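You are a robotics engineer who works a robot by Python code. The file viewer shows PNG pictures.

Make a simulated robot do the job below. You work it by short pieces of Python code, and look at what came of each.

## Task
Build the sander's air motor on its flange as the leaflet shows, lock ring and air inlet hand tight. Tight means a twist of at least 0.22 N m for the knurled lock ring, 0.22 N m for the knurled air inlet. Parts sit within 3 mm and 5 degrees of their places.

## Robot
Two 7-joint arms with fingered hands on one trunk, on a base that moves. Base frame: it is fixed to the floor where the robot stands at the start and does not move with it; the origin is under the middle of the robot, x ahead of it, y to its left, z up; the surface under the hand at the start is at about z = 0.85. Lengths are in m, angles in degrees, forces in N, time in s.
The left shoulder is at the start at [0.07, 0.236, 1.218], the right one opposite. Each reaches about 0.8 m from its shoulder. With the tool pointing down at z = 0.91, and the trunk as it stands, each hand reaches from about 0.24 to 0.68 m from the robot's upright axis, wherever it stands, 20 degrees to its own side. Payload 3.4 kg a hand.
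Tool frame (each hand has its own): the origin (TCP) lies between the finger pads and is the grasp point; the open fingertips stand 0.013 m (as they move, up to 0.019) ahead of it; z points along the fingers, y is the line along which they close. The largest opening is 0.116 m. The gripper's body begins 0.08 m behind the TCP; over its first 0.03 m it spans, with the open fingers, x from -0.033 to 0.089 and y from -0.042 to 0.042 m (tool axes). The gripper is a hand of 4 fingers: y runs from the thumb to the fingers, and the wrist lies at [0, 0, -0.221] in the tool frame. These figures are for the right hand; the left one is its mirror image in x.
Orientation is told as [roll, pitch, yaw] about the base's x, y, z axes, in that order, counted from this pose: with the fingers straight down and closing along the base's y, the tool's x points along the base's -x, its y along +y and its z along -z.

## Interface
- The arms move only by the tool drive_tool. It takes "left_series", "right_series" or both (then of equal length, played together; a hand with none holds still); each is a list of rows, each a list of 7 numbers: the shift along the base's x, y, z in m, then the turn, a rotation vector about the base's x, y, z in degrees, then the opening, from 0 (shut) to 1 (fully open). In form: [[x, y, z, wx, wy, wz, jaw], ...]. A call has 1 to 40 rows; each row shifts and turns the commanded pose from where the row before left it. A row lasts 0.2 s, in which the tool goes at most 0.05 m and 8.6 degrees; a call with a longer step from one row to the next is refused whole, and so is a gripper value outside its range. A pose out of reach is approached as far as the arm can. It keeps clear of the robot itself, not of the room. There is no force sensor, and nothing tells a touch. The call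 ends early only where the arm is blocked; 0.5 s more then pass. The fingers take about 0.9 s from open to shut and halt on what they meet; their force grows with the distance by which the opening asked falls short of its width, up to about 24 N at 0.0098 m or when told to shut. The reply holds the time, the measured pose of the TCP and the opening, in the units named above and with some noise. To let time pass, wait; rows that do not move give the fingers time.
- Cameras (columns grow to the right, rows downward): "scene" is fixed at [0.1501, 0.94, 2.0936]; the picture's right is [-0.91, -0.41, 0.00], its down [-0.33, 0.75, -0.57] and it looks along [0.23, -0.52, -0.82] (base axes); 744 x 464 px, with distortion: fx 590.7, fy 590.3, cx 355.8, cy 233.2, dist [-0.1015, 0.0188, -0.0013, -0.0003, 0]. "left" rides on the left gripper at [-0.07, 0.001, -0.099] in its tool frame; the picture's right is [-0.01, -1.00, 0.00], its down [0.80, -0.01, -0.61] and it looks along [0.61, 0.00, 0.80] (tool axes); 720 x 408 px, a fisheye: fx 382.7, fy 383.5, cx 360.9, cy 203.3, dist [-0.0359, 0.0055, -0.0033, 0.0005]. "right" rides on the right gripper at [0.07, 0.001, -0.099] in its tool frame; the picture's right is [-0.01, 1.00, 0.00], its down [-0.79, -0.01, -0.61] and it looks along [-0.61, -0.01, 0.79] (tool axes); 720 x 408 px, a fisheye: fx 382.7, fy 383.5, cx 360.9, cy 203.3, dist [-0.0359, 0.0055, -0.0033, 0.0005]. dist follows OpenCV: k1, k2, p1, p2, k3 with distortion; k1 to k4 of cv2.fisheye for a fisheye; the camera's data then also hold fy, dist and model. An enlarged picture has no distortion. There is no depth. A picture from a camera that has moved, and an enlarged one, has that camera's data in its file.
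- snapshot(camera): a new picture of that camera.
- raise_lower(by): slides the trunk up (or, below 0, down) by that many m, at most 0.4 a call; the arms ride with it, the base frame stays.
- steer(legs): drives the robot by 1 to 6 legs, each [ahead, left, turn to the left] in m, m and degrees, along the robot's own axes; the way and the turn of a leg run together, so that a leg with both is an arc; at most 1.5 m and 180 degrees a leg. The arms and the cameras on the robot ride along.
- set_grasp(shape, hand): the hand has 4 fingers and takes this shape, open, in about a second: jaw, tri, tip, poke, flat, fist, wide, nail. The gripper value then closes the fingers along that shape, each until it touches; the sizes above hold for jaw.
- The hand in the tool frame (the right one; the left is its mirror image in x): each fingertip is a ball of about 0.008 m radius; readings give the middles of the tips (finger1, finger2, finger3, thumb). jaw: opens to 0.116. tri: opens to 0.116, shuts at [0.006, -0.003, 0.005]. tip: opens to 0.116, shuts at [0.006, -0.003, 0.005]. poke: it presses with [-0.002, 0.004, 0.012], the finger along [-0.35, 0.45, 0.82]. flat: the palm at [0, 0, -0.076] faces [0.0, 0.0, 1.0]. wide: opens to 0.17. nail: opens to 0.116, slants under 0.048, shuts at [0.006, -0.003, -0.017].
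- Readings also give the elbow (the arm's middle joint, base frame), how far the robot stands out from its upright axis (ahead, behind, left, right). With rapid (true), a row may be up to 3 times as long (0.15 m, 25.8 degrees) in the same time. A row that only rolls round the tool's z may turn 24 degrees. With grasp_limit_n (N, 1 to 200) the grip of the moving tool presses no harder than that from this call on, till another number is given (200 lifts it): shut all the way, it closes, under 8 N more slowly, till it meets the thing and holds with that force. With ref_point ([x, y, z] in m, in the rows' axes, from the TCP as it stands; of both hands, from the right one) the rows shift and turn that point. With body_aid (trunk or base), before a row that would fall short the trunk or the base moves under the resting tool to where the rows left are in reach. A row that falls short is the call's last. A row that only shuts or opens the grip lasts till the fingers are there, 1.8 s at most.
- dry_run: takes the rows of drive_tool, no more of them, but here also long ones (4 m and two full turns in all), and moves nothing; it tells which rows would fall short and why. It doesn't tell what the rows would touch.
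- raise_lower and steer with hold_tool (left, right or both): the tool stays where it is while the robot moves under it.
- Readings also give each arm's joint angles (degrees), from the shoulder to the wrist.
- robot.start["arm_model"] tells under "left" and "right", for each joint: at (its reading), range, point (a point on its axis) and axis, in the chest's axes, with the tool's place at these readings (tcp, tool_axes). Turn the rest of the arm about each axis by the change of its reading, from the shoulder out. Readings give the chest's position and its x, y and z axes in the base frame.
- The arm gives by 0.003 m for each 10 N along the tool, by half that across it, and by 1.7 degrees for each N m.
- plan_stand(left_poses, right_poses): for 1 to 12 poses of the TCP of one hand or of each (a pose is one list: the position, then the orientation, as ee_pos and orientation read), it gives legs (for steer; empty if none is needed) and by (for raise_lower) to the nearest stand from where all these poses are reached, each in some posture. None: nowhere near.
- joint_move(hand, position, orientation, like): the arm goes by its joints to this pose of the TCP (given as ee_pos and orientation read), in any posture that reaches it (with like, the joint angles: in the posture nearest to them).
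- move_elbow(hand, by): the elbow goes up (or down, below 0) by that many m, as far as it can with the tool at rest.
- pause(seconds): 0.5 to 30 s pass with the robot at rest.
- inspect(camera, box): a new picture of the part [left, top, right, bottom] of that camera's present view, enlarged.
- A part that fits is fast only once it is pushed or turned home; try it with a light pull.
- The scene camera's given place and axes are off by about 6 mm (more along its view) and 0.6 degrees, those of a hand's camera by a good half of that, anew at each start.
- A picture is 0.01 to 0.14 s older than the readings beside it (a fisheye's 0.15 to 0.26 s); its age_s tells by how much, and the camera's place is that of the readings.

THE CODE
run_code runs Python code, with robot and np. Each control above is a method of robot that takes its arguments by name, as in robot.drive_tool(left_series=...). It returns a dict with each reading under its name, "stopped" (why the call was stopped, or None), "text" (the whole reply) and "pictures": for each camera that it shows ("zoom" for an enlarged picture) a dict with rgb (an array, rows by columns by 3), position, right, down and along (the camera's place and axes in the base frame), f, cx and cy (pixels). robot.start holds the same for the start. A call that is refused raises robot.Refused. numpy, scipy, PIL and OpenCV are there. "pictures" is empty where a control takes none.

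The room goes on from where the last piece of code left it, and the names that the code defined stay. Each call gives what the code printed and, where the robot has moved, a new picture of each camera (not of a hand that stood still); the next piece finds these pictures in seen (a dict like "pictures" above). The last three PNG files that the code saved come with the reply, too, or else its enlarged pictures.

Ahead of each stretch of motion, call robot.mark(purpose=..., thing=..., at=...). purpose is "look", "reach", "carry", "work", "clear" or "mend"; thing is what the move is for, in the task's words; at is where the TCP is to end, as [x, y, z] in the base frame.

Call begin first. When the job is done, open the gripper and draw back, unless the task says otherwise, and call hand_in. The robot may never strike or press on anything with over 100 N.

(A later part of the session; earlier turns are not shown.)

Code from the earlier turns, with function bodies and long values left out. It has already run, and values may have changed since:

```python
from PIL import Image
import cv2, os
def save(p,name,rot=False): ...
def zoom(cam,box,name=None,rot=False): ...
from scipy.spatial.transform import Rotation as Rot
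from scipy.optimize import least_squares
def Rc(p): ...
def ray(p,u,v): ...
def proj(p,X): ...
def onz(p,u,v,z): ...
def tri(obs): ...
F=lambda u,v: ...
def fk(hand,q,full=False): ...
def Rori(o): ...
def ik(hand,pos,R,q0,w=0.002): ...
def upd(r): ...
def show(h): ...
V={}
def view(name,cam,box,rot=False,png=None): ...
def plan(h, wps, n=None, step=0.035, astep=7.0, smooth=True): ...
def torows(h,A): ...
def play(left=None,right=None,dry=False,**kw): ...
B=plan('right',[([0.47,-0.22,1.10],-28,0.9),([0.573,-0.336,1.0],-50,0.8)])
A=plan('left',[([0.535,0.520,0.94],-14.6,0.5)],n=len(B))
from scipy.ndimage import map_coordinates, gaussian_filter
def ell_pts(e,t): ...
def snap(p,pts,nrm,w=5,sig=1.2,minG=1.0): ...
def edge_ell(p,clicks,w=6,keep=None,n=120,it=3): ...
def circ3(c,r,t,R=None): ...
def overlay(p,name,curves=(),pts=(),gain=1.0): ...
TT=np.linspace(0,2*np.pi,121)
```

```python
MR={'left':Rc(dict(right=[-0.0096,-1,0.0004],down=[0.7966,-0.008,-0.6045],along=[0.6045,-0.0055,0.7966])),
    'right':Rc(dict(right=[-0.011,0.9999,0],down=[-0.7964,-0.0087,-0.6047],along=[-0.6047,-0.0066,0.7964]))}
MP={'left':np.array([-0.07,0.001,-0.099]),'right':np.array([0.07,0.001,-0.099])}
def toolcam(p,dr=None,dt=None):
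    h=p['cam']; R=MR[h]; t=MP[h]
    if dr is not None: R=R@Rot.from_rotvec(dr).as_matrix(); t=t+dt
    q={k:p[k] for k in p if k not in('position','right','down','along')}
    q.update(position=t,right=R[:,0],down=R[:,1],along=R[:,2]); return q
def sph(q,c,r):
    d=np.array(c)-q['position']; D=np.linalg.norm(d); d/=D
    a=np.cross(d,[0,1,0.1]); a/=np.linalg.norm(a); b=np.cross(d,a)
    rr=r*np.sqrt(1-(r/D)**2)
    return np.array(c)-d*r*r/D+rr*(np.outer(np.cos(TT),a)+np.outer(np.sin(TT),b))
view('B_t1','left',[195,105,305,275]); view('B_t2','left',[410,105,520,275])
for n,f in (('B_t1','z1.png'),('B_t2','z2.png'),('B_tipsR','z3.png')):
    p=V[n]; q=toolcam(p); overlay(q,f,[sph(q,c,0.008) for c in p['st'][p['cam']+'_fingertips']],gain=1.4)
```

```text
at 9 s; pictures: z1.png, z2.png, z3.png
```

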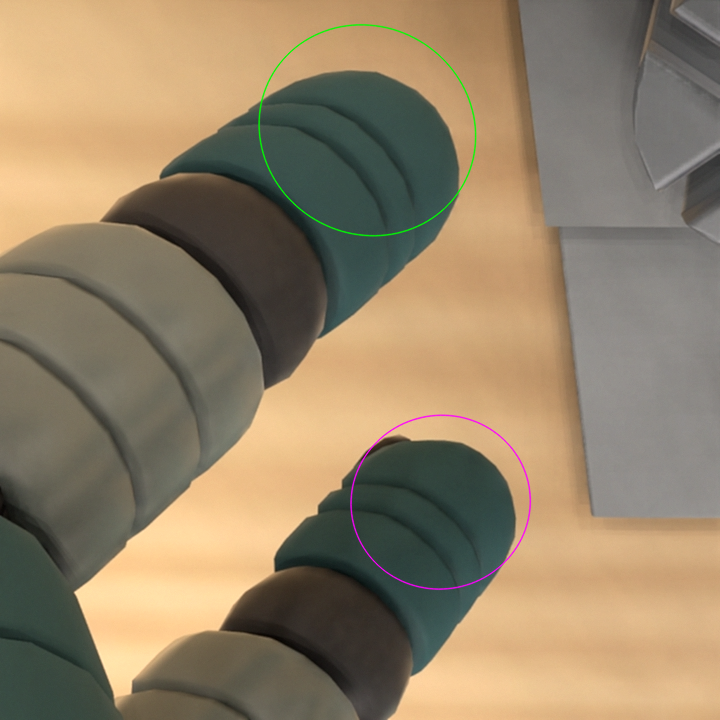

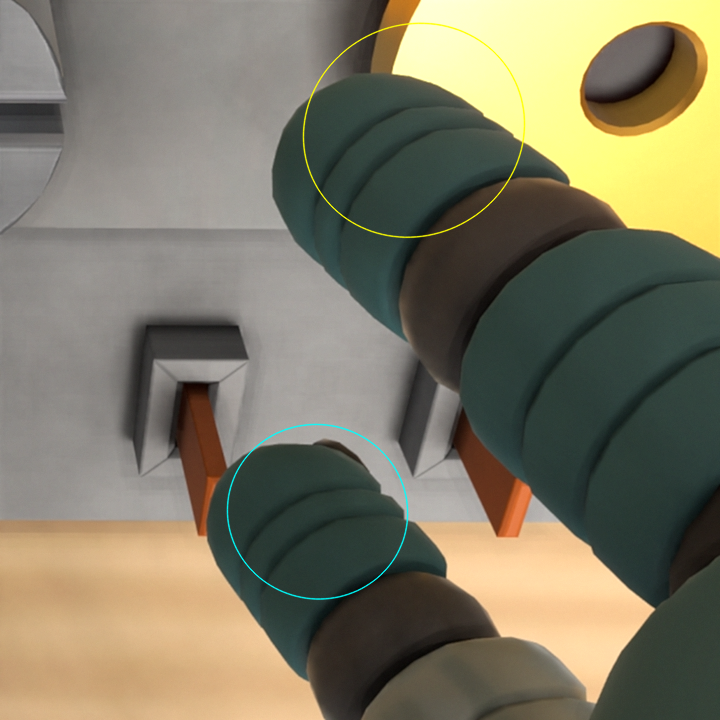

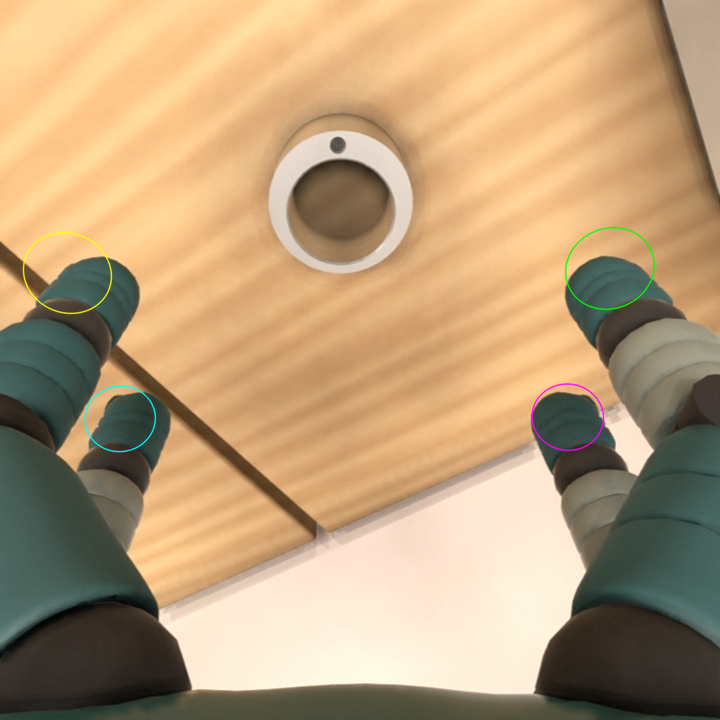

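```python
def snap_poly(p,clicks,w=5,step=6):
    from scipy.interpolate import splprep,splev
    c=np.array(clicks,float); k=min(2,len(c)-1); tck,u=splprep(c.T,s=0,k=k)
    Ln=np.linalg.norm(np.diff(c,axis=0),axis=1).sum(); t=np.linspace(0,1,max(4,int(Ln/step)))
    P=np.array(splev(t,tck)).T; T=np.array(splev(t,tck,der=1)).T; N=np.stack([T[:,1],-T[:,0]],1); N/=np.linalg.norm(N,axis=1)[:,None]
    return snap(p,P,N,w)
def rays(p,E):
    E=np.atleast_2d(E); d=np.stack([(E[:,0]-p['cx'])/p['f'],(E[:,1]-p['cy'])/p['f'],np.ones(len(E))],1); return d/np.linalg.norm(d,axis=1)[:,None]
view('B_tr1','right',[165,110,275,280]); view('B_tr2','right',[465,110,575,280])
TIP=[('B_t1',0,[(300,82),(350,71),(400,83),(440,120),(458,170),(450,215)]),('B_t1',1,[(415,441),(460,443),(495,465),(515,510),(508,555)]),
     ('B_t2',3,[(430,83),(385,73),(335,82),(295,115),(273,170),(280,212)]),('B_t2',2,[(310,445),(265,446),(228,468),(208,515),(214,555)])]
for n,i,c in TIP:
    p=V[n]; E=snap_poly(p,c); D=rays(p,E)@MR['left'].T
    def f(x):
        d=x[:3]/np.linalg.norm(x[:3]); return np.r_[(np.arccos(D@d)-x[3])*p['f'],np.linalg.norm(x[:3])-1]
    s=least_squares(f,np.r_[D.mean(0),0.06]); d=s.x[:3]; tip=np.array(p['st']['left_fingertips'][i]); dist=np.linalg.norm(tip-MP['left'])
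    print(n,i,'rms',np.sqrt((s.fun**2).mean()).round(2),'radius',(dist*np.sin(s.x[3])).round(4),'centre',(MP['left']+d*dist).round(4),tip)
save(V['B_tr1'],'z1.png'); save(V['B_tr2'],'z2.png')
```

```text
B_t1 0 rms 0.64 radius 0.0076 centre [-0.0157  0.0367  0.004 ] [-0.0182  0.0357  0.0056]
B_t1 1 rms 0.46 radius 0.0074 centre [0.0201 0.0361 0.0038] [0.0189 0.0354 0.005 ]
B_t2 3 rms 0.68 radius 0.0076 centre [-0.016  -0.0341  0.0039] [-0.0192 -0.0366  0.0047]
B_t2 2 rms 0.57 radius 0.0075 centre [ 0.0204 -0.0335  0.0044] [ 0.0191 -0.0358  0.0048]
at 9 s; pictures: z1.png, z2.png
```

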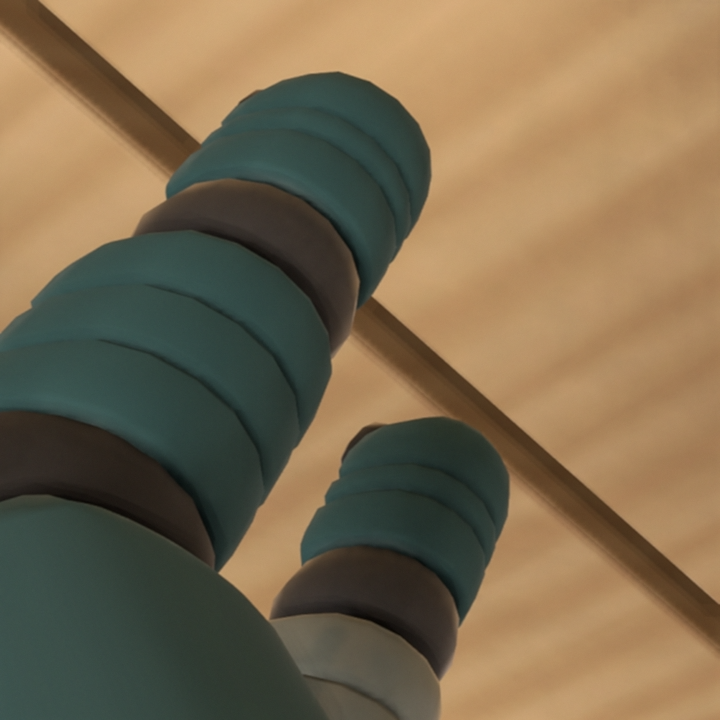

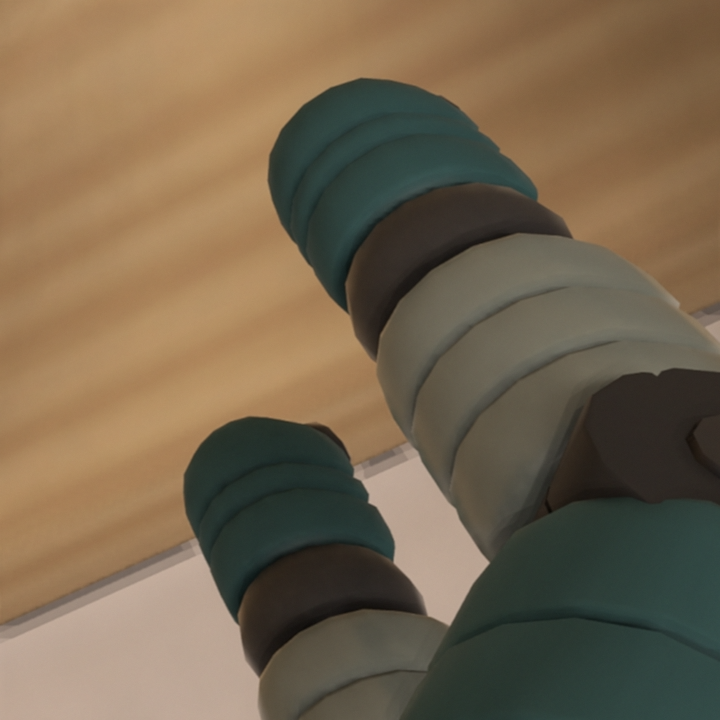

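```python
TIP+=[('B_tr1',3,[(285,78),(335,72),(385,92),(420,130),(431,175),(425,200)]),('B_tr1',2,[(410,420),(445,417),(480,431),(503,458),(509,490)]),
      ('B_tr2',0,[(410,83),(362,78),(315,97),(280,132),(268,175),(274,200)]),('B_tr2',1,[(280,420),(245,417),(212,432),(189,460),(183,492)])]
TIPE=[(n,i,snap_poly(V[n],c)) for n,i,c in TIP]
def tipdir(n,E):
    p=V[n]; D=rays(p,E)
    def f(x):
        d=x[:3]/np.linalg.norm(x[:3]); return np.r_[(np.arccos(D@d)-x[3])*p['f'],np.linalg.norm(x[:3])-1]
    s=least_squares(f,np.r_[D.mean(0),0.06]); return s.x[:3]/np.linalg.norm(s.x[:3]),s.x[3]
TD=[(V[n]['cam'],np.array(V[n]['st'][V[n]['cam']+'_fingertips'][i]),*tipdir(n,E)) for n,i,E in TIPE]
for h in ('left','right'):
    obs=[t for t in TD if t[0]==h]
    A_=np.zeros((3,3)); b_=np.zeros(3)
    for _,tip,d,a in obs:
        d=MR[h]@d; M=np.eye(3)-np.outer(d,d); A_+=M; b_+=M@tip
    c=np.linalg.solve(A_,b_); print(h,'cam in tool',c,'delta',(c-MP[h])*1000)
    for _,tip,d,a in obs:
        d=MR[h]@d; v=tip-c; print('   res',((v-d*(v@d))*1000).round(2),'rad',(np.linalg.norm(v)*np.sin(a)*1000).round(2))
```

```text
left cam in tool [-0.074  -0.0007 -0.1008] delta [-3.9921 -1.7445 -1.7628]
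   res [-0.22 -0.31  0.22] rad 7.87
   res [ 0.12 -0.02 -0.1 ] rad 7.65
   res [-0.41  0.06  0.24] rad 7.81
   res [ 0.51  0.26 -0.36] rad 7.71
right cam in tool [ 0.0771 -0.0014 -0.1045] delta [ 7.1084 -2.4072 -5.4509]
   res [ 0.44 -0.44  0.02] rad 7.87
   res [-0.89  0.89 -0.34] rad 7.75
   res [ 0.91 -0.64  0.83] rad 7.84
   res [-0.47  0.19 -0.51] rad 7.55
at 9 s; pictures: none, as the robot has not moved
```

```python
save(V['A_all'],'z1.png'); save(V['B_all'],'z2.png'); save(V['R_fl'],'z3.png')
```

```text
at 9 s; pictures: z1.png, z2.png, z3.png
```

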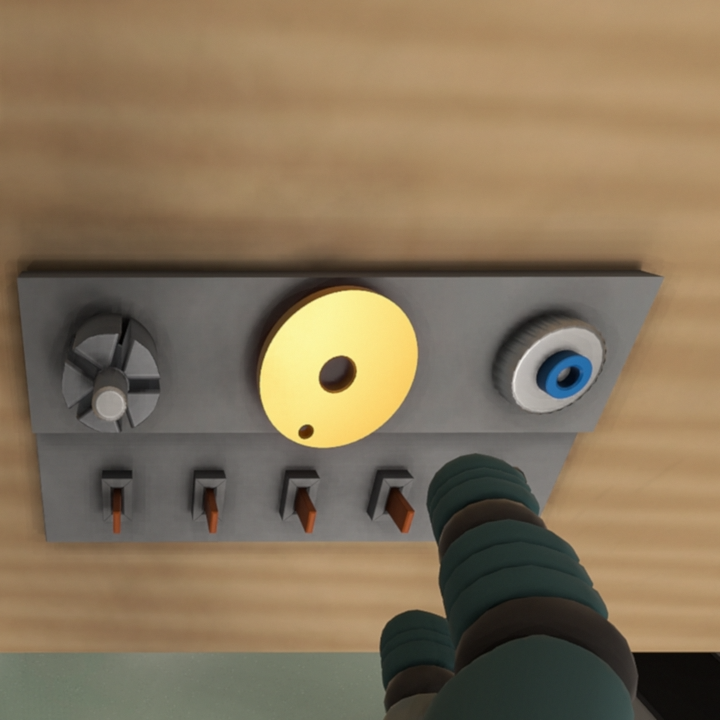

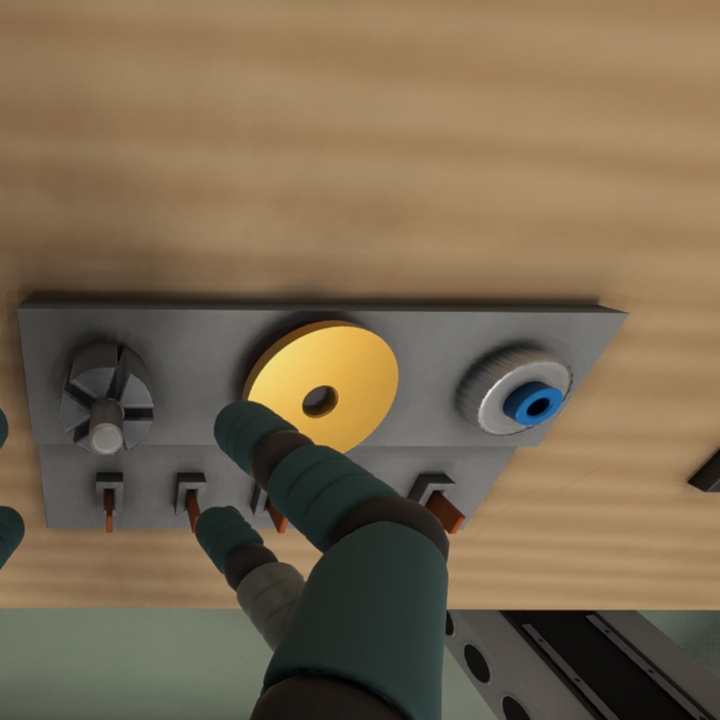

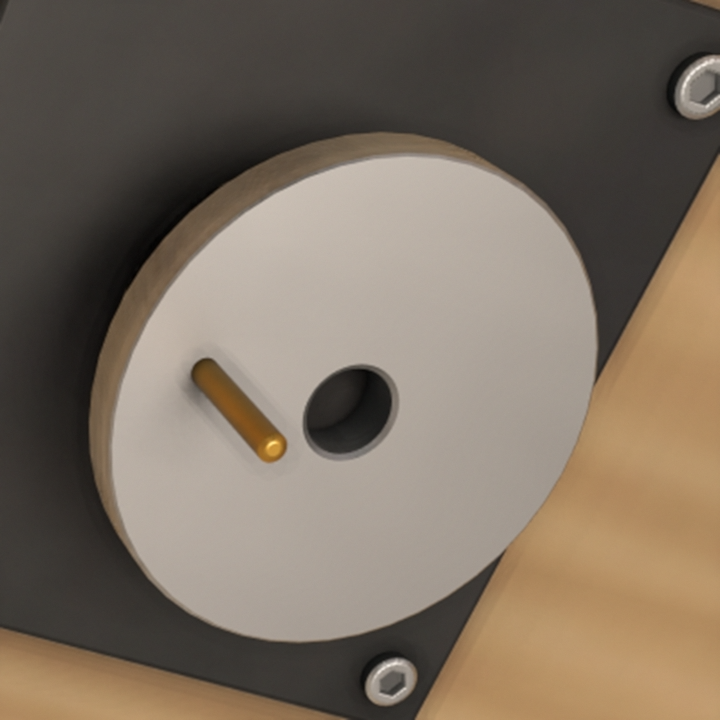

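```python
P={}   # parameters: mm and degrees
PRI={} # priors name:(value,sigma)
OBS=[]
def par(n,v,s=None):
    if n not in P: P[n]=float(v)
    if s is not None: PRI[n]=(float(v),s)
for c,sp,sr in (('left',4,0.4),('right',4,0.4),('scene',7,0.6)):
    for k in 'xyz': par(f'{c}.t{k}',0,sp); par(f'{c}.r{k}',0,sr)
def stn(p):
    if p['cam']=='scene': return None
    return p['cam'][0]+'@%.4f,%.4f,%.4f'%tuple(p['position'])
def handpose(p):
    h=p['cam']; R=Rc(p)@MR[h].T; return np.array(p['position'])-R@MP[h],R
def regview(p):
    s=stn(p)
    if s is None: return
    for k in 'xyz': par(f'{s}.t{k}',0,0.7); par(f'{s}.r{k}',0,0.05)
def g3(Q,pre): return np.array([Q.get(pre+k,0.) for k in 'xyz'])
def truehand(p,Q=None):
    Q=Q or P; t,R=handpose(p); s=stn(p)
    return t+g3(Q,s+'.t')/1000, Rot.from_rotvec(np.radians(g3(Q,s+'.r'))).as_matrix()@R
def campose(p,Q=None):
    Q=Q or P; c=p['cam']; dR=Rot.from_rotvec(np.radians(g3(Q,c+'.r'))).as_matrix(); dt=g3(Q,c+'.t')/1000
    if c=='scene': return np.array(p['position'])+dt,Rc(p)@dR
    t,R=truehand(p,Q); return t+R@(MP[c]+dt),R@MR[c]@dR
def cal(p,Q=None):
    if isinstance(p,str): p=V[p]
    t,R=campose(p,Q); q=dict(p); q.update(position=t,right=R[:,0],down=R[:,1],along=R[:,2]); return q
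def sub(E,n=24): return E[np.unique(np.linspace(0,len(E)-1,min(n,len(E))).round().astype(int))]
def addobs(kind,vn,data,fn,sig,tag=''):
    regview(V[vn]); OBS.append(dict(k=kind,v=vn,d=np.array(data,float),fn=fn,s=sig,tag=tag))
def resid1(o,Q,cache):
    p=V[o['v']]; key=stn(p)
    if key not in cache: cache[key]=campose(p,Q)
    t,R=cache[key]; t=t*1000; f=p['f']; cc=np.array([p['cx'],p['cy']])
    def pj(X):
        c=(np.atleast_2d(X)-t)@R; return c[:,:2]/c[:,2:]*f+cc
    if o['k']=='pt': return (pj(o['fn'](Q))[0]-o['d'])
    if o['k']=='line':
        a,b=o['fn'](Q); q=pj(np.array([a,b])); d=q[1]-q[0]; n=np.array([d[1],-d[0]])/np.linalg.norm(d); return (o['d']-q[0])@n
    if o['k']=='circ':
        out=o['fn'](Q); c,r=np.array(out[0],float),out[1]; nz=np.array([0,0,1.]) if len(out)<3 else out[2]
        D=rays(p,o['d'])@R.T; X=t+D*(((c-t)@nz)/(D@nz))[:,None]; u=X-c; u/=np.linalg.norm(u,axis=1)[:,None]
        Y=c+r*u; q=pj(Y); T=pj(Y+0.01*np.cross(nz,u))-q; N=np.stack([T[:,1],-T[:,0]],1); N/=np.linalg.norm(N,axis=1)[:,None]
        return ((o['d']-q)*N).sum(1)
    if o['k']=='sil':   # outline of a cylinder
        c,r,nz=o['fn'](Q); D=rays(p,o['d'])@R.T; n=np.cross(D,nz); n/=np.linalg.norm(n,axis=1)[:,None]
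        return (np.abs(n@(np.array(c)-t))-r)*f/np.linalg.norm(np.array(c)-t)
class Track(dict):
    def __init__(s,*a): dict.__init__(s,*a); s.used=set()
    def __getitem__(s,k): s.used.add(k); return dict.__getitem__(s,k)
    def get(s,k,d=None): s.used.add(k); return dict.get(s,k,d)
def tipres(Q):
    out=[]
    for h,tip,d,a in TD:
        c=MP[h]+g3(Q,h+'.t')/1000; d=MR[h]@Rot.from_rotvec(np.radians(g3(Q,h+'.r'))).as_matrix()@d; v=(tip-c)*1000
        out+=list((v-d*(v@d))/0.5)+[(np.linalg.norm(v)*np.sin(a)-Q['tipr'])/0.12]
    return np.array(out)
par('tipr',7.8,0.3)
EXTRA=[tipres]
SIG={}
def solve(obs=None,free=None,it=8,verbose=True,extra=None):
    obs=OBS if obs is None else obs; extra=(EXTRA if free is None else []) if extra is None else extra
    fs=[(lambda Q,c,o=o: resid1(o,Q,c)/o['s']) for o in obs]+[(lambda Q,c,e=e:e(Q)) for e in extra]
    deps=[]
    for f in fs:
        T=Track(P); f(T,{}); deps.append({k for k in T.used if k in P})
    names=sorted(set().union(*deps)); 
    if free is not None: names=[n for n in names if any(n.startswith(a) for a in free)]
    for k in range(it):
        c0={}; r0=[f(P,c0) for f in fs]; off=np.r_[0,np.cumsum([len(x) for x in r0])]; J=np.zeros((off[-1],len(names)))
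        for j,n in enumerate(names):
            old=P[n]; P[n]=old+1e-4; c={}
            for i,f in enumerate(fs):
                if n in deps[i]: J[off[i]:off[i+1],j]=(f(P,c)-r0[i])/1e-4
            P[n]=old
        r=np.concatenate(r0); w=np.ones(len(r)) if k<2 else 1/np.sqrt(1+(r/2)**2)
        H=J.T@(J*w[:,None])+1e-6*np.eye(len(names)); g=J.T@(r*w)
        for j,n in enumerate(names):
            if n in PRI: H[j,j]+=1/PRI[n][1]**2; g[j]+=(P[n]-PRI[n][0])/PRI[n][1]**2
        dx=-np.linalg.solve(H,g)
        for j,n in enumerate(names): P[n]+=dx[j]
        if k>=3 and np.abs(dx).max()<2e-3: break
    C=np.linalg.inv(H)
    for j,n in enumerate(names): SIG[n]=np.sqrt(C[j,j])
    if verbose:
        c={}; bad=[]
        for o in obs:
            e=resid1(o,P,c); rms=np.sqrt((e**2).mean())
            if rms>1.5*o['s']: bad.append(f"{o['v']}:{o['tag']}:{rms:.1f}")
        print('rms/sig %.2f'%np.sqrt((r**2).mean()),'bad:',bad)
def rep(*pre):
    for a in pre: print('  '.join(f"{n}={P[n]:.2f}({SIG.get(n,0):.2f})" for n in P if n.startswith(a)))
def repst():
    for s in sorted({n.rsplit('.',1)[0] for n in P if '@' in n}): print(s,g3(P,s+'.t').round(2),g3(P,s+'.r').round(3))
par('tray.phi',-14.6)
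def TF(Q,n,e,z):
    a=np.radians(Q['tray.phi']); return np.array([n*np.cos(a)-e*np.sin(a),n*np.sin(a)+e*np.cos(a),z])
for n,v in dict(n1=415,n2=355,n3=300,e1=680,e2=440,zU=872,zL=858,zT=852).items(): par('tray.'+n,v)
def tp(a,b,c): return lambda Q: TF(Q,Q['tray.'+a],Q['tray.'+b],Q['tray.'+c])
for key,lst in {('n1','e1','zU'):[('A_all',18,277),('B_all',19,308),('s_tray',160,324),('r_tray',*F(344,142))],
 ('n1','e2','zU'):[('A_in',690,71),('B_in',706,120),('s_tray',423,42),('r_tray',*F(688,234))],
 ('n2','e1','zU'):[('A_rot',22,639),('B_all',33,445),('s_tray',236,383),('r_tray',*F(251,232))],
 ('n2','e2','zU'):[('A_in',442,613),('B_in',384,587),('s_tray',496,97),('r_tray',*F(616,342))],
 ('n3','e1','zL'):[('A_all',46,540),('B_all',48,527),('s_tray',315,448),('r_tray',*F(156,341))],
 ('n3','e2','zL'):[('s_tray',571,154),('r_tray',*F(539,469))],
 ('n1','e2','zT'):[('A_in',604,46),('B_in',594,90),('r_tray',*F(700,240))]}.items():
    for vn,u,v in lst: addobs('pt',vn,(u,v),tp(*key),1.5,str(key))
def C3(pre,z='z'): return lambda Q: np.array([Q[pre+'.x'],Q[pre+'.y'],Q[pre+'.'+z]])
def CI(pre,z,r): return lambda Q: (np.array([Q[pre+'.x'],Q[pre+'.y'],Q[pre+'.'+z]]),Q[pre+'.'+r])
def PO(pre,z,r,a): return lambda Q: np.array([Q[pre+'.x']+Q[pre+'.'+r]*np.cos(np.radians(Q[pre+'.'+a])),Q[pre+'.y']+Q[pre+'.'+r]*np.sin(np.radians(Q[pre+'.'+a])),Q[pre+'.'+z]])
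def pars(pre,**k):
    for n,v in k.items(): par(pre+'.'+n,v)
pars('pl',x=514,y=438,z=882,r=28,rh=6.5,hr=23.5,ha=144,hrad=3)
pars('rot',x=537,y=521,zs=916,rs=4.5); pars('inl',x=492,y=355,z=892,r=8)
pars('fl',x=444,y=160,z=910,r=35,rh=6.5,pr=23.5,pa=-105,zp=947)
pars('cyl',x=573,y=-336,z=880,r=28,hr=23.5,ha=130,hrad=3,zb=852)
for vn,u,v in [('s_tray',331,190),('r_tray',*F(444,219)),('A_pl',327,405),('B_pl',315,437)]: addobs('pt',vn,(u,v),C3('pl'),2,'plc')
for vn,u,v in [('s_tray',350,221),('r_tray',*F(396,253)),('A_pl',223,592)]: addobs('pt',vn,(u,v),PO('pl','z','hr','ha'),1,'plh')
for vn,u,v in [('s_tray',228,271),('r_tray',*F(266,157)),('A_rot',355,515),('B_rot',358,598)]: addobs('pt',vn,(u,v),C3('rot','zs'),2,'rot')
for vn,u,v in [('s_tray',422,89),('r_tray',*F(572,256)),('A_in',359,422),('B_in',390,451)]: addobs('pt',vn,(u,v),C3('inl'),2,'inl')
for vn,u,v in [('S_fl',379,170),('r_fl',*F(335,265)),('l_h',42,144),('R_fl',351,412)]: addobs('pt',vn,(u,v),C3('fl'),1,'fl')
for vn,u,v in [('S_fl',421,69),('r_fl',*F(387,241)),('l_h',168,154),('R_fl',273,448)]: addobs('pt',vn,(u,v),PO('fl','zp','pr','pa'),1.5,'pin')
for vn,u,v in [('S_fl',418,128),('r_fl',*F(432,293)),('l_h',90,166),('R_fl',205,372)]: addobs('pt',vn,(u,v),PO('fl','z','pr','pa'),2,'pinb')
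for vn,u,v in [('r_cyl',*F(317,381)),('B_cyl',341,188)]: addobs('pt',vn,(u,v),PO('cyl','z','hr','ha'),1,'cylh')
def addcirc(vn,clicks,fn,keep=None,w=6,sig=0.6,tag=''):
    E,e=edge_ell(V[vn],clicks,w,keep); addobs('circ',vn,sub(E),fn,sig,tag); return E
addcirc('A_pl',[(73,450),(380,130),(587,340),(280,644),(150,250),(520,520)],CI('pl','z','r'),tag='pl')
addcirc('B_pl',[(54,425),(410,164),(597,345),(405,620),(170,260),(540,490)],CI('pl','z','r'),keep=lambda u,v:v<420 or (u>415 and v<612),tag='pl')
addcirc('R_fl',[(111,460),(410,155),(596,345),(295,641),(200,255),(505,550)],CI('fl','z','r'),w=4,tag='fl')
addcirc('B_cyl',[(74,410),(352,131),(631,405),(355,682),(155,212),(550,600)],CI('cyl','z','r'),tag='cyl')
addcirc('r_cyl',[F(*q) for q in [(207,258),(540,372),(290,183),(445,443),(300,388),(450,238)]],CI('cyl','z','r'),tag='cyl')
solve(); rep('left','right','scene','tip','tray','pl','rot','inl','fl','cyl'); repst()
save(V['S_cyl'],'z1.png')
```

```text
rms/sig 0.55 bad: ["r_tray:('n1', 'e2', 'zT'):3.3"]
left.tx=-3.55(0.47)  left.rx=0.25(0.09)  left.ty=-1.40(0.38)  left.ry=0.13(0.11)  left.tz=-2.18(0.58)  left.rz=-0.04(0.10)
right.tx=7.13(0.43)  right.rx=-0.12(0.08)  right.ty=-2.62(0.34)  right.ry=0.06(0.07)  right.tz=-4.95(0.49)  right.rz=-0.44(0.08)
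scene.tx=3.21(5.78)  scene.rx=-0.05(0.24)  scene.ty=-1.64(5.06)  scene.ry=-0.35(0.24)  scene.tz=-5.08(4.59)  scene.rz=0.55(0.14)
tipr=7.76(0.05)
tray.phi=-14.44(0.10)  tray.n1=421.40(1.05)  tray.n2=361.76(1.07)  tray.n3=302.32(1.12)  tray.e1=672.70(0.90)  tray.e2=433.59(0.84)  tray.zU=864.12(0.88)  tray.zL=855.20(1.02)  tray.zT=850.21(0.91)
pl.x=517.12(0.59)  pl.y=438.10(0.52)  pl.z=882.24(0.87)  pl.r=28.87(0.08)  pl.rh=6.50(0.00)  pl.hr=23.63(0.13)  pl.ha=145.46(0.33)  pl.hrad=3.00(0.00)
rot.x=538.54(0.68)  rot.y=519.94(0.60)  rot.zs=914.05(1.06)  rot.rs=4.50(0.00)
inl.x=495.87(0.66)  inl.y=355.83(0.66)  inl.z=885.78(0.97)  inl.r=8.00(0.00)
fl.x=444.23(0.53)  fl.y=157.73(0.53)  fl.z=910.55(1.17)  fl.r=35.23(0.12)  fl.rh=6.50(0.00)  fl.pr=23.84(0.19)  fl.pa=-104.70(0.37)  fl.zp=947.40(1.15)
cyl.x=574.94(0.83)  cyl.y=-343.21(0.82)  cyl.z=880.11(1.12)  cyl.r=29.12(0.08)  cyl.hr=23.92(0.11)  cyl.ha=132.32(0.22)  cyl.hrad=3.00(0.00)  cyl.zb=852.00(0.00)
l@0.3997,0.4163,1.3123 [ 0.08 -0.27  0.2 ] [-0.013 -0.006 -0.001]
l@0.6028,0.5029,1.0387 [ 0.67 -0.14  0.07] [ 0.009 -0.01   0.007]
l@0.6055,0.4969,1.1177 [-0.69  0.53  0.06] [ 0.004  0.005 -0.001]
r@0.3429,0.0233,1.2753 [-0.03  0.06  0.26] [-0.026 -0.017  0.009]
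r@0.3431,0.0235,1.2753 [ 0.25 -0.3   0.04] [ 0.015  0.005 -0.002]
r@0.5302,-0.2838,1.1005 [-0.32  0.14 -0.58] [ 0.014  0.006 -0.003]
at 9 s; pictures: z1.png
```

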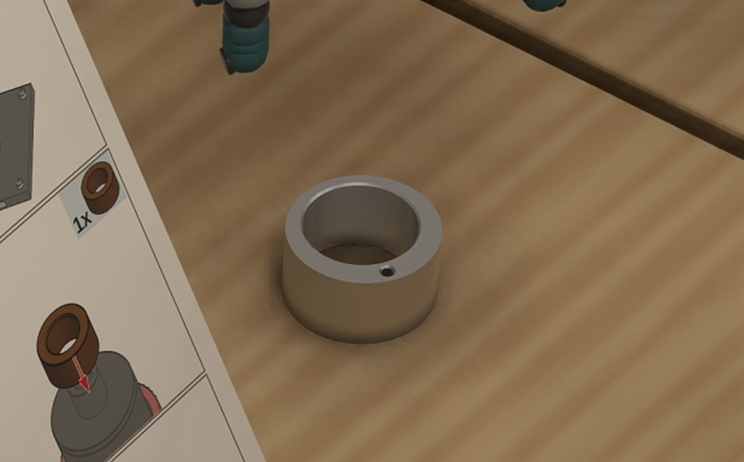

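```python
PRI['tray.zT']=(850,0.7); PRI['cyl.r']=(29,0.05); PRI['fl.r']=(35,0.1); PRI['pl.r']=(29,0.05)
addobs('pt','S_cyl',(387,271),PO('cyl','z','hr','ha'),1,'cylh')
addcirc('S_cyl',[(285,228),(362,175),(443,230),(365,283),(305,192),(420,268)],CI('cyl','z','r'),w=3,tag='cyl')
addcirc('S_fl',[(283,170),(380,93),(475,170),(380,248),(312,115),(447,225)],CI('fl','z','r'),w=3,keep=lambda u,v:not(405<u<430 and v<120),tag='fl')
pars('cyl',ri=21,ecc=-2)
bore=lambda z:(lambda Q:(PO('cyl',z,'ecc','ha')(Q),Q['cyl.ri']))
addcirc('B_cyl',[(142,440),(352,237),(565,440),(355,651),(205,293),(503,590)],bore('z'),w=3,tag='bore')
E=snap_poly(V['B_cyl'],[(130,205),(200,120),(280,75),(352,64),(430,76),(510,122),(575,205)],w=4); addobs('circ','B_cyl',sub(E),CI('cyl','zb','r'),1.0,'cylb')
addcirc('B_cyl',[(310,188),(341,155),(373,188),(342,221),(319,164),(364,211)],lambda Q:(PO('cyl','z','hr','ha')(Q),Q['cyl.hrad']),w=3,tag='hole')
addcirc('A_pl',[(265,415),(340,344),(389,392),(315,467),(287,366),(368,443)],CI('pl','z','rh'),w=3,tag='plhole')
addcirc('A_pl',[(198,596),(228,568),(249,588),(219,617),(207,576),(241,607)],lambda Q:(PO('pl','z','hr','ha')(Q),Q['pl.hrad']),w=3,tag='plpin')
addcirc('R_fl',[(304,421),(360,365),(398,402),(341,460),(322,381),(381,442)],CI('fl','z','rh'),w=3,tag='flhole')
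solve(); rep('left','right','tray','pl','rot','inl','fl','cyl')
a,b=cal('A_rot'),cal('B_rot'); c=C3('rot','zs')(P)
for nm,u,v in [('c1',(203,283),(166,285)),('c2',(394,214),(404,208)),('c3',(573,404),(618,424)),('c4',(182,531),(139,562)),('c5',(458,618),(474,657)),('c6',(458,238),(487,235)),('c7',(571,472),(614,494)),('base',(408,129),(414,69)),('base2',(448,144),(462,87))]:
    X,e=tri([(a,*u),(b,*v)]); X=X*1000; print(nm,X.round(1),e,'r',np.linalg.norm((X-c)[:2]).round(2),np.degrees(np.arctan2(*(X-c)[1::-1])).round(1))
a,b=cal('A_v'),cal('B_v')
for nm,u,v in [('vane far l',(149,534),(118,547)),('vane far r',(178,534),(151,547)),('vane near l',(148,445),(118,457)),('vane near r',(179,445),(153,457)),('holder',(100,302),(62,268)),('holder',(230,302),(212,269)),('holder',(105,485),(67,454)),('hbase',(102,265),(64,215))]:
    X,e=tri([(a,*u),(b,*v)]); print(nm,(X*1000).round(1),e)
b=cal('B_rot'); overlay(b,'z1.png',[circ3([c[0]/1e3,c[1]/1e3,z],r,TT) for z,r in ((0.914,0.005),(0.913,0.006),(0.896,0.018),(0.866,0.018))],gain=1.5)
```

```text
rms/sig 0.57 bad: ["s_tray:('n2', 'e2', 'zU'):2.3", "r_tray:('n1', 'e2', 'zT'):3.3"]
left.tx=-3.59(0.45)  left.rx=0.23(0.09)  left.ty=-1.38(0.37)  left.ry=0.15(0.11)  left.tz=-2.24(0.51)  left.rz=-0.02(0.09)
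right.tx=6.92(0.41)  right.rx=-0.01(0.07)  right.ty=-2.82(0.32)  right.ry=0.10(0.06)  right.tz=-4.99(0.46)  right.rz=-0.43(0.07)
tray.phi=-14.44(0.10)  tray.n1=421.11(1.00)  tray.n2=361.37(1.02)  tray.n3=301.92(1.06)  tray.e1=672.75(0.84)  tray.e2=433.22(0.80)  tray.zU=863.97(0.52)  tray.zL=855.13(0.76)  tray.zT=850.04(0.52)
pl.x=516.73(0.56)  pl.y=437.91(0.48)  pl.z=881.88(0.53)  pl.r=28.96(0.04)  pl.rh=7.02(0.02)  pl.hr=23.77(0.04)  pl.ha=145.52(0.13)  pl.hrad=3.09(0.02)
rot.x=538.24(0.66)  rot.y=520.00(0.51)  rot.zs=913.73(0.85)  rot.rs=4.50(0.00)
inl.x=495.50(0.63)  inl.y=355.54(0.62)  inl.z=885.64(0.73)  inl.r=8.00(0.00)
fl.x=443.99(0.45)  fl.y=157.47(0.42)  fl.z=910.74(0.62)  fl.r=35.23(0.05)  fl.rh=7.01(0.02)  fl.pr=23.83(0.17)  fl.pa=-104.58(0.35)  fl.zp=947.50(0.72)
cyl.x=574.25(0.70)  cyl.y=-342.29(0.60)  cyl.z=880.34(0.79)  cyl.r=29.02(0.04)  cyl.hr=23.84(0.04)  cyl.ha=132.38(0.10)  cyl.hrad=3.12(0.01)  cyl.zb=852.23(0.88)  cyl.ri=22.30(0.03)  cyl.ecc=-3.01(0.03)
c1 [553.  529.4 893.2] [0.13, 0.13] r 17.48 32.5
c2 [554.1 512.9 892.9] [0.07, 0.07] r 17.37 -24.0
c3 [535.7 502.3 892.8] [0.02, 0.02] r 17.84 -98.1
c4 [534.  537.3 893.7] [0.18, 0.18] r 17.82 103.7
c5 [520.3 516.2 893.2] [0.05, 0.05] r 18.35 -167.9
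c6 [551.1 508.3 893. ] [0.09, 0.09] r 17.39 -42.5
c7 [529.5 503.7 890.8] [0.09, 0.09] r 18.44 -118.2
base [553.6 512.2 862.8] [0.05, 0.05] r 17.25 -27.0
base2 [551.7 509.  863.6] [0.02, 0.02] r 17.4 -39.4
vane far l [473.6 537.2 885.5] [0.11, 0.11]
vane far r [472.8 534.4 885.4] [0.12, 0.12]
vane near l [483.4 534.6 885.3] [0.12, 0.12]
vane near r [482.6 531.7 885.1] [0.16, 0.16]
holder [490.1 538.3 865. ] [0.14, 0.14]
holder [486.7 525.2 865. ] [0.06, 0.06]
holder [469.3 543.7 865.5] [0.06, 0.06]
hbase [490.3 538.4 856.4] [0.13, 0.13]
at 9 s; pictures: z1.png
```

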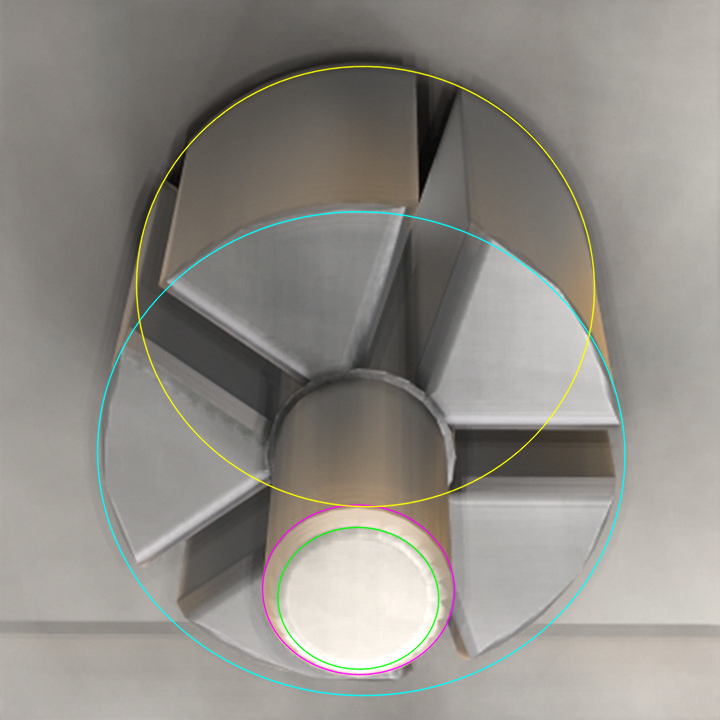

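```python
B=plan('right',[([0.573,-0.3403,0.93],-47.6,0.65),([0.573,-0.3403,0.872],-47.6,0.6)],step=0.025)
A=plan('left',[([0.538,0.5205,0.92],-14.6,0.38),([0.538,0.5205,0.889],-14.6,0.32)],n=len(B))
robot.mark(purpose='reach',thing='rotor (left hand) and cylinder (right hand)',at=[0.538,0.5205,0.889])
r=play(A,B)
view('C_rot','left',[270,110,450,290],png='z1.png'); view('C_cyl','right',[240,90,480,320],png='z2.png')
view('C_v','left',[330,250,480,350],png='z3.png')
```

```text
left [0.5386, 0.5203, 0.8895] [-0.1, 0.0, -14.7] gap 0.038 q [68.8, 53.7, -72.8, 44.8, -98.6, 81.1, -114.6] t 11.3
   tips [[-0.0189, 0.0262, 0.0041], [0.019, 0.0264, 0.0048], [0.0191, -0.0266, 0.005], [-0.0196, -0.0271, 0.0053]] chest [0.0043, 0.0004, 1.2222]
   cmd [0.538  0.5205 0.889 ] [  0.    0.  -14.6] err mm [ 0.6 -0.2  0.5]
right [0.5739, -0.3417, 0.8719] [0.0, 0.2, -47.7] gap 0.0689 q [78.7, 43.7, -95.4, 61.0, 89.2, -74.3, -24.5] t 11.3
   tips [[0.0196, 0.0434, 0.0051], [-0.0187, 0.0437, 0.0054], [-0.0192, -0.0429, 0.0051], [0.0189, -0.0419, 0.0045]] chest [0.0043, 0.0004, 1.2222]
   cmd [ 0.573  -0.3403  0.872 ] [  0.    0.  -47.6] err mm [ 0.9 -1.4 -0.1]
["left joints allow a turn about the tool's z of: [50.0, -280.0]", "right joints allow a turn about the tool's z of: [190.0, -140.0]"]
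at 11 s; pictures: scene, right, left, z1.png, z2.png, z3.png
```

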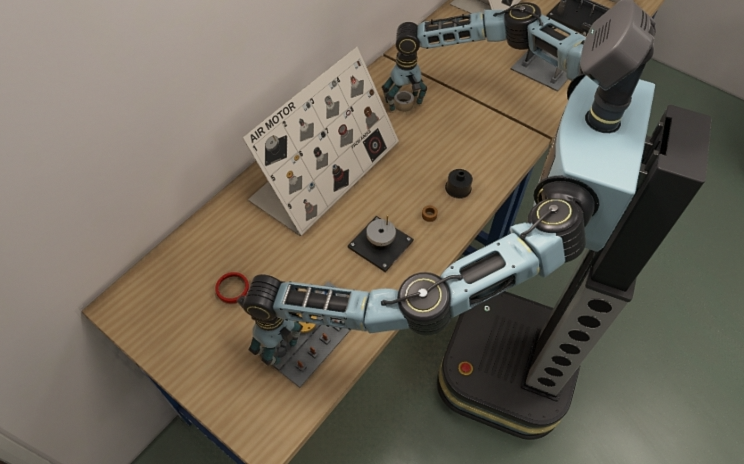

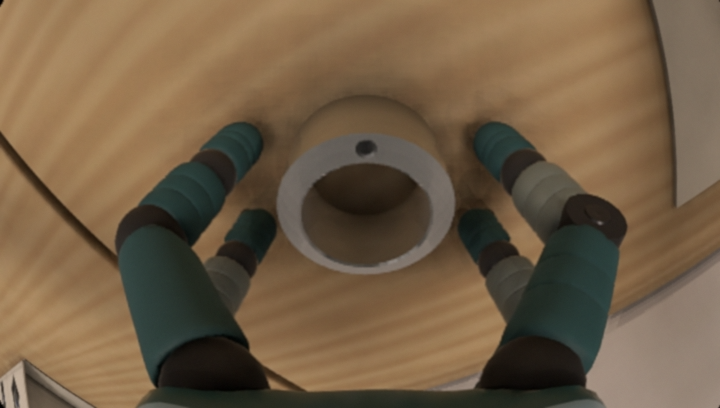

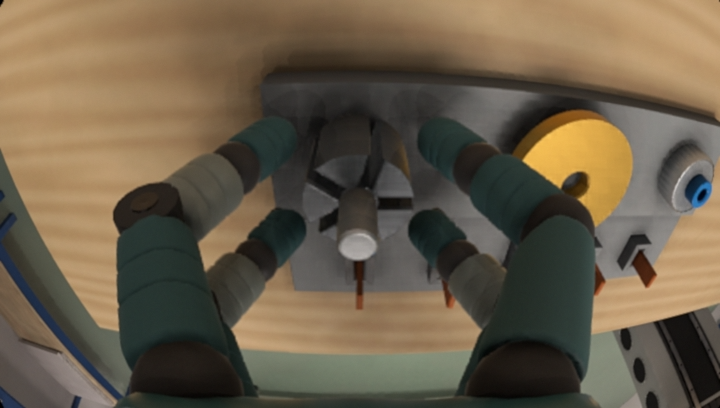

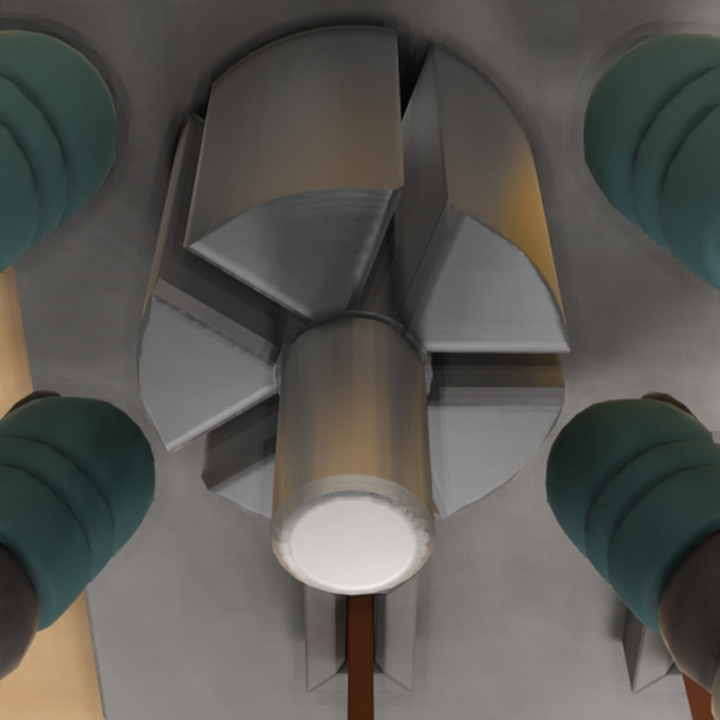

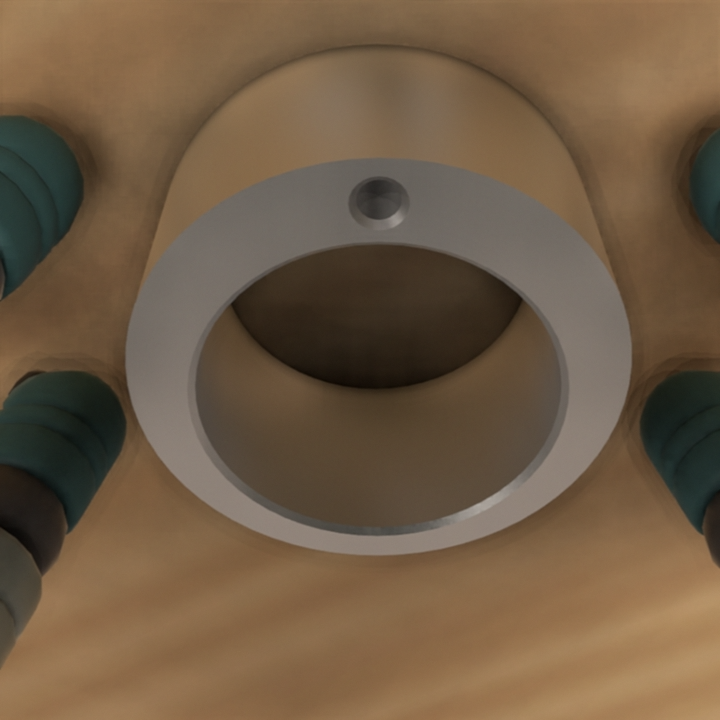

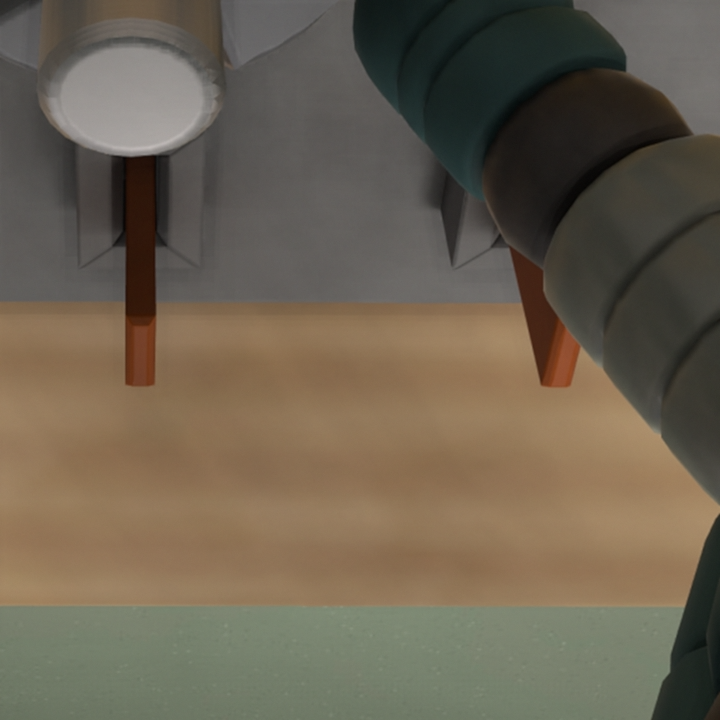

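```python
def autocirc(vn,fn,arc=None,w=5,sig=0.6,tag='',keep=None,add=True,n=90,minG=1.0):
    # project the model circle, snap to edges; arc in degrees (base azimuth)
    p=V[vn]; regview(p); q=cal(p); out=fn(P); c=np.array(out[0])/1000; r=out[1]/1000
    R=None
    if len(out)>2: R=Rot.align_vectors([out[2]],[[0,0,1]])[0].as_matrix()
    arcs=[(0,360)] if arc is None else ([arc] if np.isscalar(arc[0]) else arc)
    t=np.radians(np.concatenate([np.arange(a,b,360/n) for a,b in arcs]))
    Pp=proj(q,circ3(c,r,t,R)); T=proj(q,circ3(c,r,t+1e-3,R))-Pp; N=np.stack([T[:,1],-T[:,0]],1); N/=np.linalg.norm(N,axis=1)[:,None]
    if keep is not None:
        m=np.array([keep(*x) for x in Pp]); Pp=Pp[m]; N=N[m]
    E=snap(p,Pp,N,w,minG=minG)
    if add and len(E)>3: addobs('circ',vn,sub(E,30),fn,sig,tag)
    return E
addcirc('C_cyl',[(126,355),(380,158),(632,355),(380,555),(195,220),(560,495)],CI('cyl','z','r'),tag='cyl')
addcirc('C_cyl',[(188,385),(378,240),(569,385),(378,535),(240,285),(515,490)],bore('z'),w=3,tag='bore')
E=snap_poly(V['C_cyl'],[(185,150),(230,97),(300,57),(375,44),(450,57),(525,103),(570,160)],w=4); addobs('circ','C_cyl',sub(E),CI('cyl','zb','r'),1.5,'cylb')
addcirc('C_cyl',[(348,203),(379,176),(410,203),(379,229),(357,184),(401,221)],lambda Q:(PO('cyl','z','hr','ha')(Q),Q['cyl.hrad']),w=3,tag='hole')
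addobs('pt','C_rot',(353,541),C3('rot','zs'),2,'rot')
pars('rot',r=17.8,zt=893.6,zb=864,a=-105.2,hw=2.8,hs=1.8)
def rcorner(k,side,z='zt',w='hw'):
    def f(Q):
        a=np.radians(Q['rot.a']+72*k); hw=Q['rot.'+w]*side; rr=np.sqrt(Q['rot.r']**2-hw**2)
        return np.array([Q['rot.x']+rr*np.cos(a)-hw*np.sin(a),Q['rot.y']+rr*np.sin(a)+hw*np.cos(a),Q['rot.'+z]])
    return f
for key,lst in {(2,-1):[(203,283),(166,285),(189,247)],(1,1):[(394,214),(404,208),(392,190)],(0,1):[(573,404),(618,424),(569,350)],(3,-1):[(182,531),(139,562),(167,450)],(1,-1):[(458,238),(487,235),(467,215)],(1,1,'zb','hs'):[(408,129),(414,69),(396,31)],(1,-1,'zb','hs'):[(448,144),(462,87),(437,46)]}.items():
    for vn,uv in zip(('A_rot','B_rot','C_rot'),lst): addobs('pt',vn,uv,rcorner(*key),3,'rc%s'%(key,))
pars('van',n0=328,e0=638,de=-42,w=10.2,t=3,z=885.3)
for vn,lst in {'A_v':[(149,534),(178,534),(148,445),(179,445)],'B_v':[(118,547),(151,547),(118,457),(153,457)],'C_v':[(125,384),(154,384),(125,318),(156,318)]}.items():
    for uv,(a,b) in zip(lst,[(-1,1),(-1,-1),(1,1),(1,-1)]):
        addobs('pt',vn,uv,(lambda Q,a=a,b=b:TF(Q,Q['van.n0']+a*Q['van.w']/2,Q['van.e0']+b*Q['van.t']/2,Q['van.z'])),1.5,'van')
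solve(); rep('left','right','tray','rot','van','cyl','fl'); repst()
for n in ('C_rot','C_cyl'): print(n,truehand(V[n])[0])
robot.mark(purpose='reach',thing='rotor (left hand) and cylinder (right hand)',at=[0.538,0.5205,0.889])
r=play(plan('left',[(None,None,0)]),plan('right',[(None,None,0)]),grasp_limit_n=12)
view('D_rot','left',[270,110,450,290],png='z1.png'); view('D_cyl','right',[240,90,480,320],png='z2.png');
```

```text
rms/sig 0.63 bad: ["s_tray:('n2', 'e2', 'zU'):2.3", "r_tray:('n1', 'e2', 'zT'):3.3"]
left.tx=-3.65(0.44)  left.rx=0.22(0.08)  left.ty=-1.32(0.35)  left.ry=0.16(0.10)  left.tz=-2.26(0.49)  left.rz=-0.01(0.08)
right.tx=6.98(0.38)  right.rx=-0.03(0.06)  right.ty=-2.85(0.30)  right.ry=0.11(0.06)  right.tz=-4.95(0.45)  right.rz=-0.41(0.06)
tray.phi=-14.46(0.09)  tray.n1=421.10(0.96)  tray.n2=361.35(0.98)  tray.n3=301.89(1.02)  tray.e1=672.88(0.78)  tray.e2=433.29(0.75)  tray.zU=864.06(0.51)  tray.zL=855.20(0.74)  tray.zT=850.11(0.51)
rot.x=538.17(0.59)  rot.y=520.01(0.45)  rot.zs=913.48(0.68)  rot.rs=4.50(0.00)  rot.r=17.83(0.10)  rot.zt=894.14(0.76)  rot.zb=864.90(0.94)  rot.a=-104.55(0.23)  rot.hw=2.76(0.07)  rot.hs=1.93(0.10)
van.n0=329.60(1.06)  van.e0=636.89(0.74)  van.de=-42.00(0.00)  van.w=10.24(0.11)  van.t=2.97(0.08)  van.z=885.31(0.71)
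cyl.x=574.08(0.57)  cyl.y=-342.20(0.50)  cyl.z=880.53(0.67)  cyl.r=29.01(0.03)  cyl.hr=23.83(0.03)  cyl.ha=132.38(0.09)  cyl.hrad=3.12(0.01)  cyl.zb=851.90(0.72)  cyl.ri=22.28(0.03)  cyl.ecc=-3.01(0.02)
fl.x=444.00(0.41)  fl.y=157.46(0.39)  fl.z=910.80(0.61)  fl.r=35.23(0.05)  fl.rh=7.01(0.02)  fl.pr=23.84(0.17)  fl.pa=-104.60(0.35)  fl.zp=947.55(0.71)
l@0.3997,0.4163,1.3123 [ 0.05 -0.29  0.2 ] [-0.013 -0.005 -0.002]
l@0.6028,0.5029,1.0387 [ 0.6  -0.15 -0.05] [-0.008 -0.001  0.025]
l@0.6055,0.4969,1.1177 [-0.59  0.58  0.39] [ 0.015 -0.002 -0.02 ]
l@0.6062,0.5041,0.9879 [-0.14  0.01  0.04] [ 0.006 -0.001  0.002]
r@0.3429,0.0233,1.2753 [ 0.21 -0.18  0.08] [-0.039 -0.028  0.012]
r@0.3431,0.0235,1.2753 [ 0.39 -0.71  0.3 ] [ 0.009 -0.009 -0.006]
r@0.5276,-0.2890,0.9720 [ 0.16  0.09 -0.33] [-0.054 -0.075 -0.005]
r@0.5302,-0.2838,1.1005 [-0.76  0.63 -0.67] [0.105 0.081 0.002]
C_rot [0.5376 0.5207 0.8892]
C_cyl [ 0.5743 -0.3414  0.8727]
left [0.5386, 0.5208, 0.8891] [-0.2, 0.0, -14.7] gap 0.0154 q [68.8, 53.9, -72.7, 45.0, -98.5, 81.1, -114.7] t 14.3
   tips [[-0.0191, 0.0149, 0.0036], [0.0186, 0.0132, 0.0043], [0.0188, -0.013, 0.0039], [-0.0188, -0.0144, 0.0032]] chest [0.0045, -0.0001, 1.2221]
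   cmd [0.538  0.5205 0.889 ] [  0.    0.  -14.6] err mm [0.6 0.3 0.1]
right [0.5716, -0.3418, 0.8723] [0.0, 0.2, -47.7] gap 0.0421 q [78.7, 44.1, -95.4, 61.8, 89.1, -74.3, -24.2] t 14.3
   tips [[0.0191, 0.0292, 0.0043], [-0.019, 0.0288, 0.0046], [-0.0193, -0.0278, 0.0052], [0.0188, -0.0282, 0.0044]] chest [0.0045, -0.0001, 1.2221]
   cmd [ 0.573  -0.3403  0.872 ] [  0.    0.  -47.6] err mm [-1.4 -1.5  0.3]
["left joints allow a turn about the tool's z of: [50.0, -290.0]", "right joints allow a turn about the tool's z of: [190.0, -140.0]"]
at 14 s; pictures: scene, right, left, z1.png, z2.png
```

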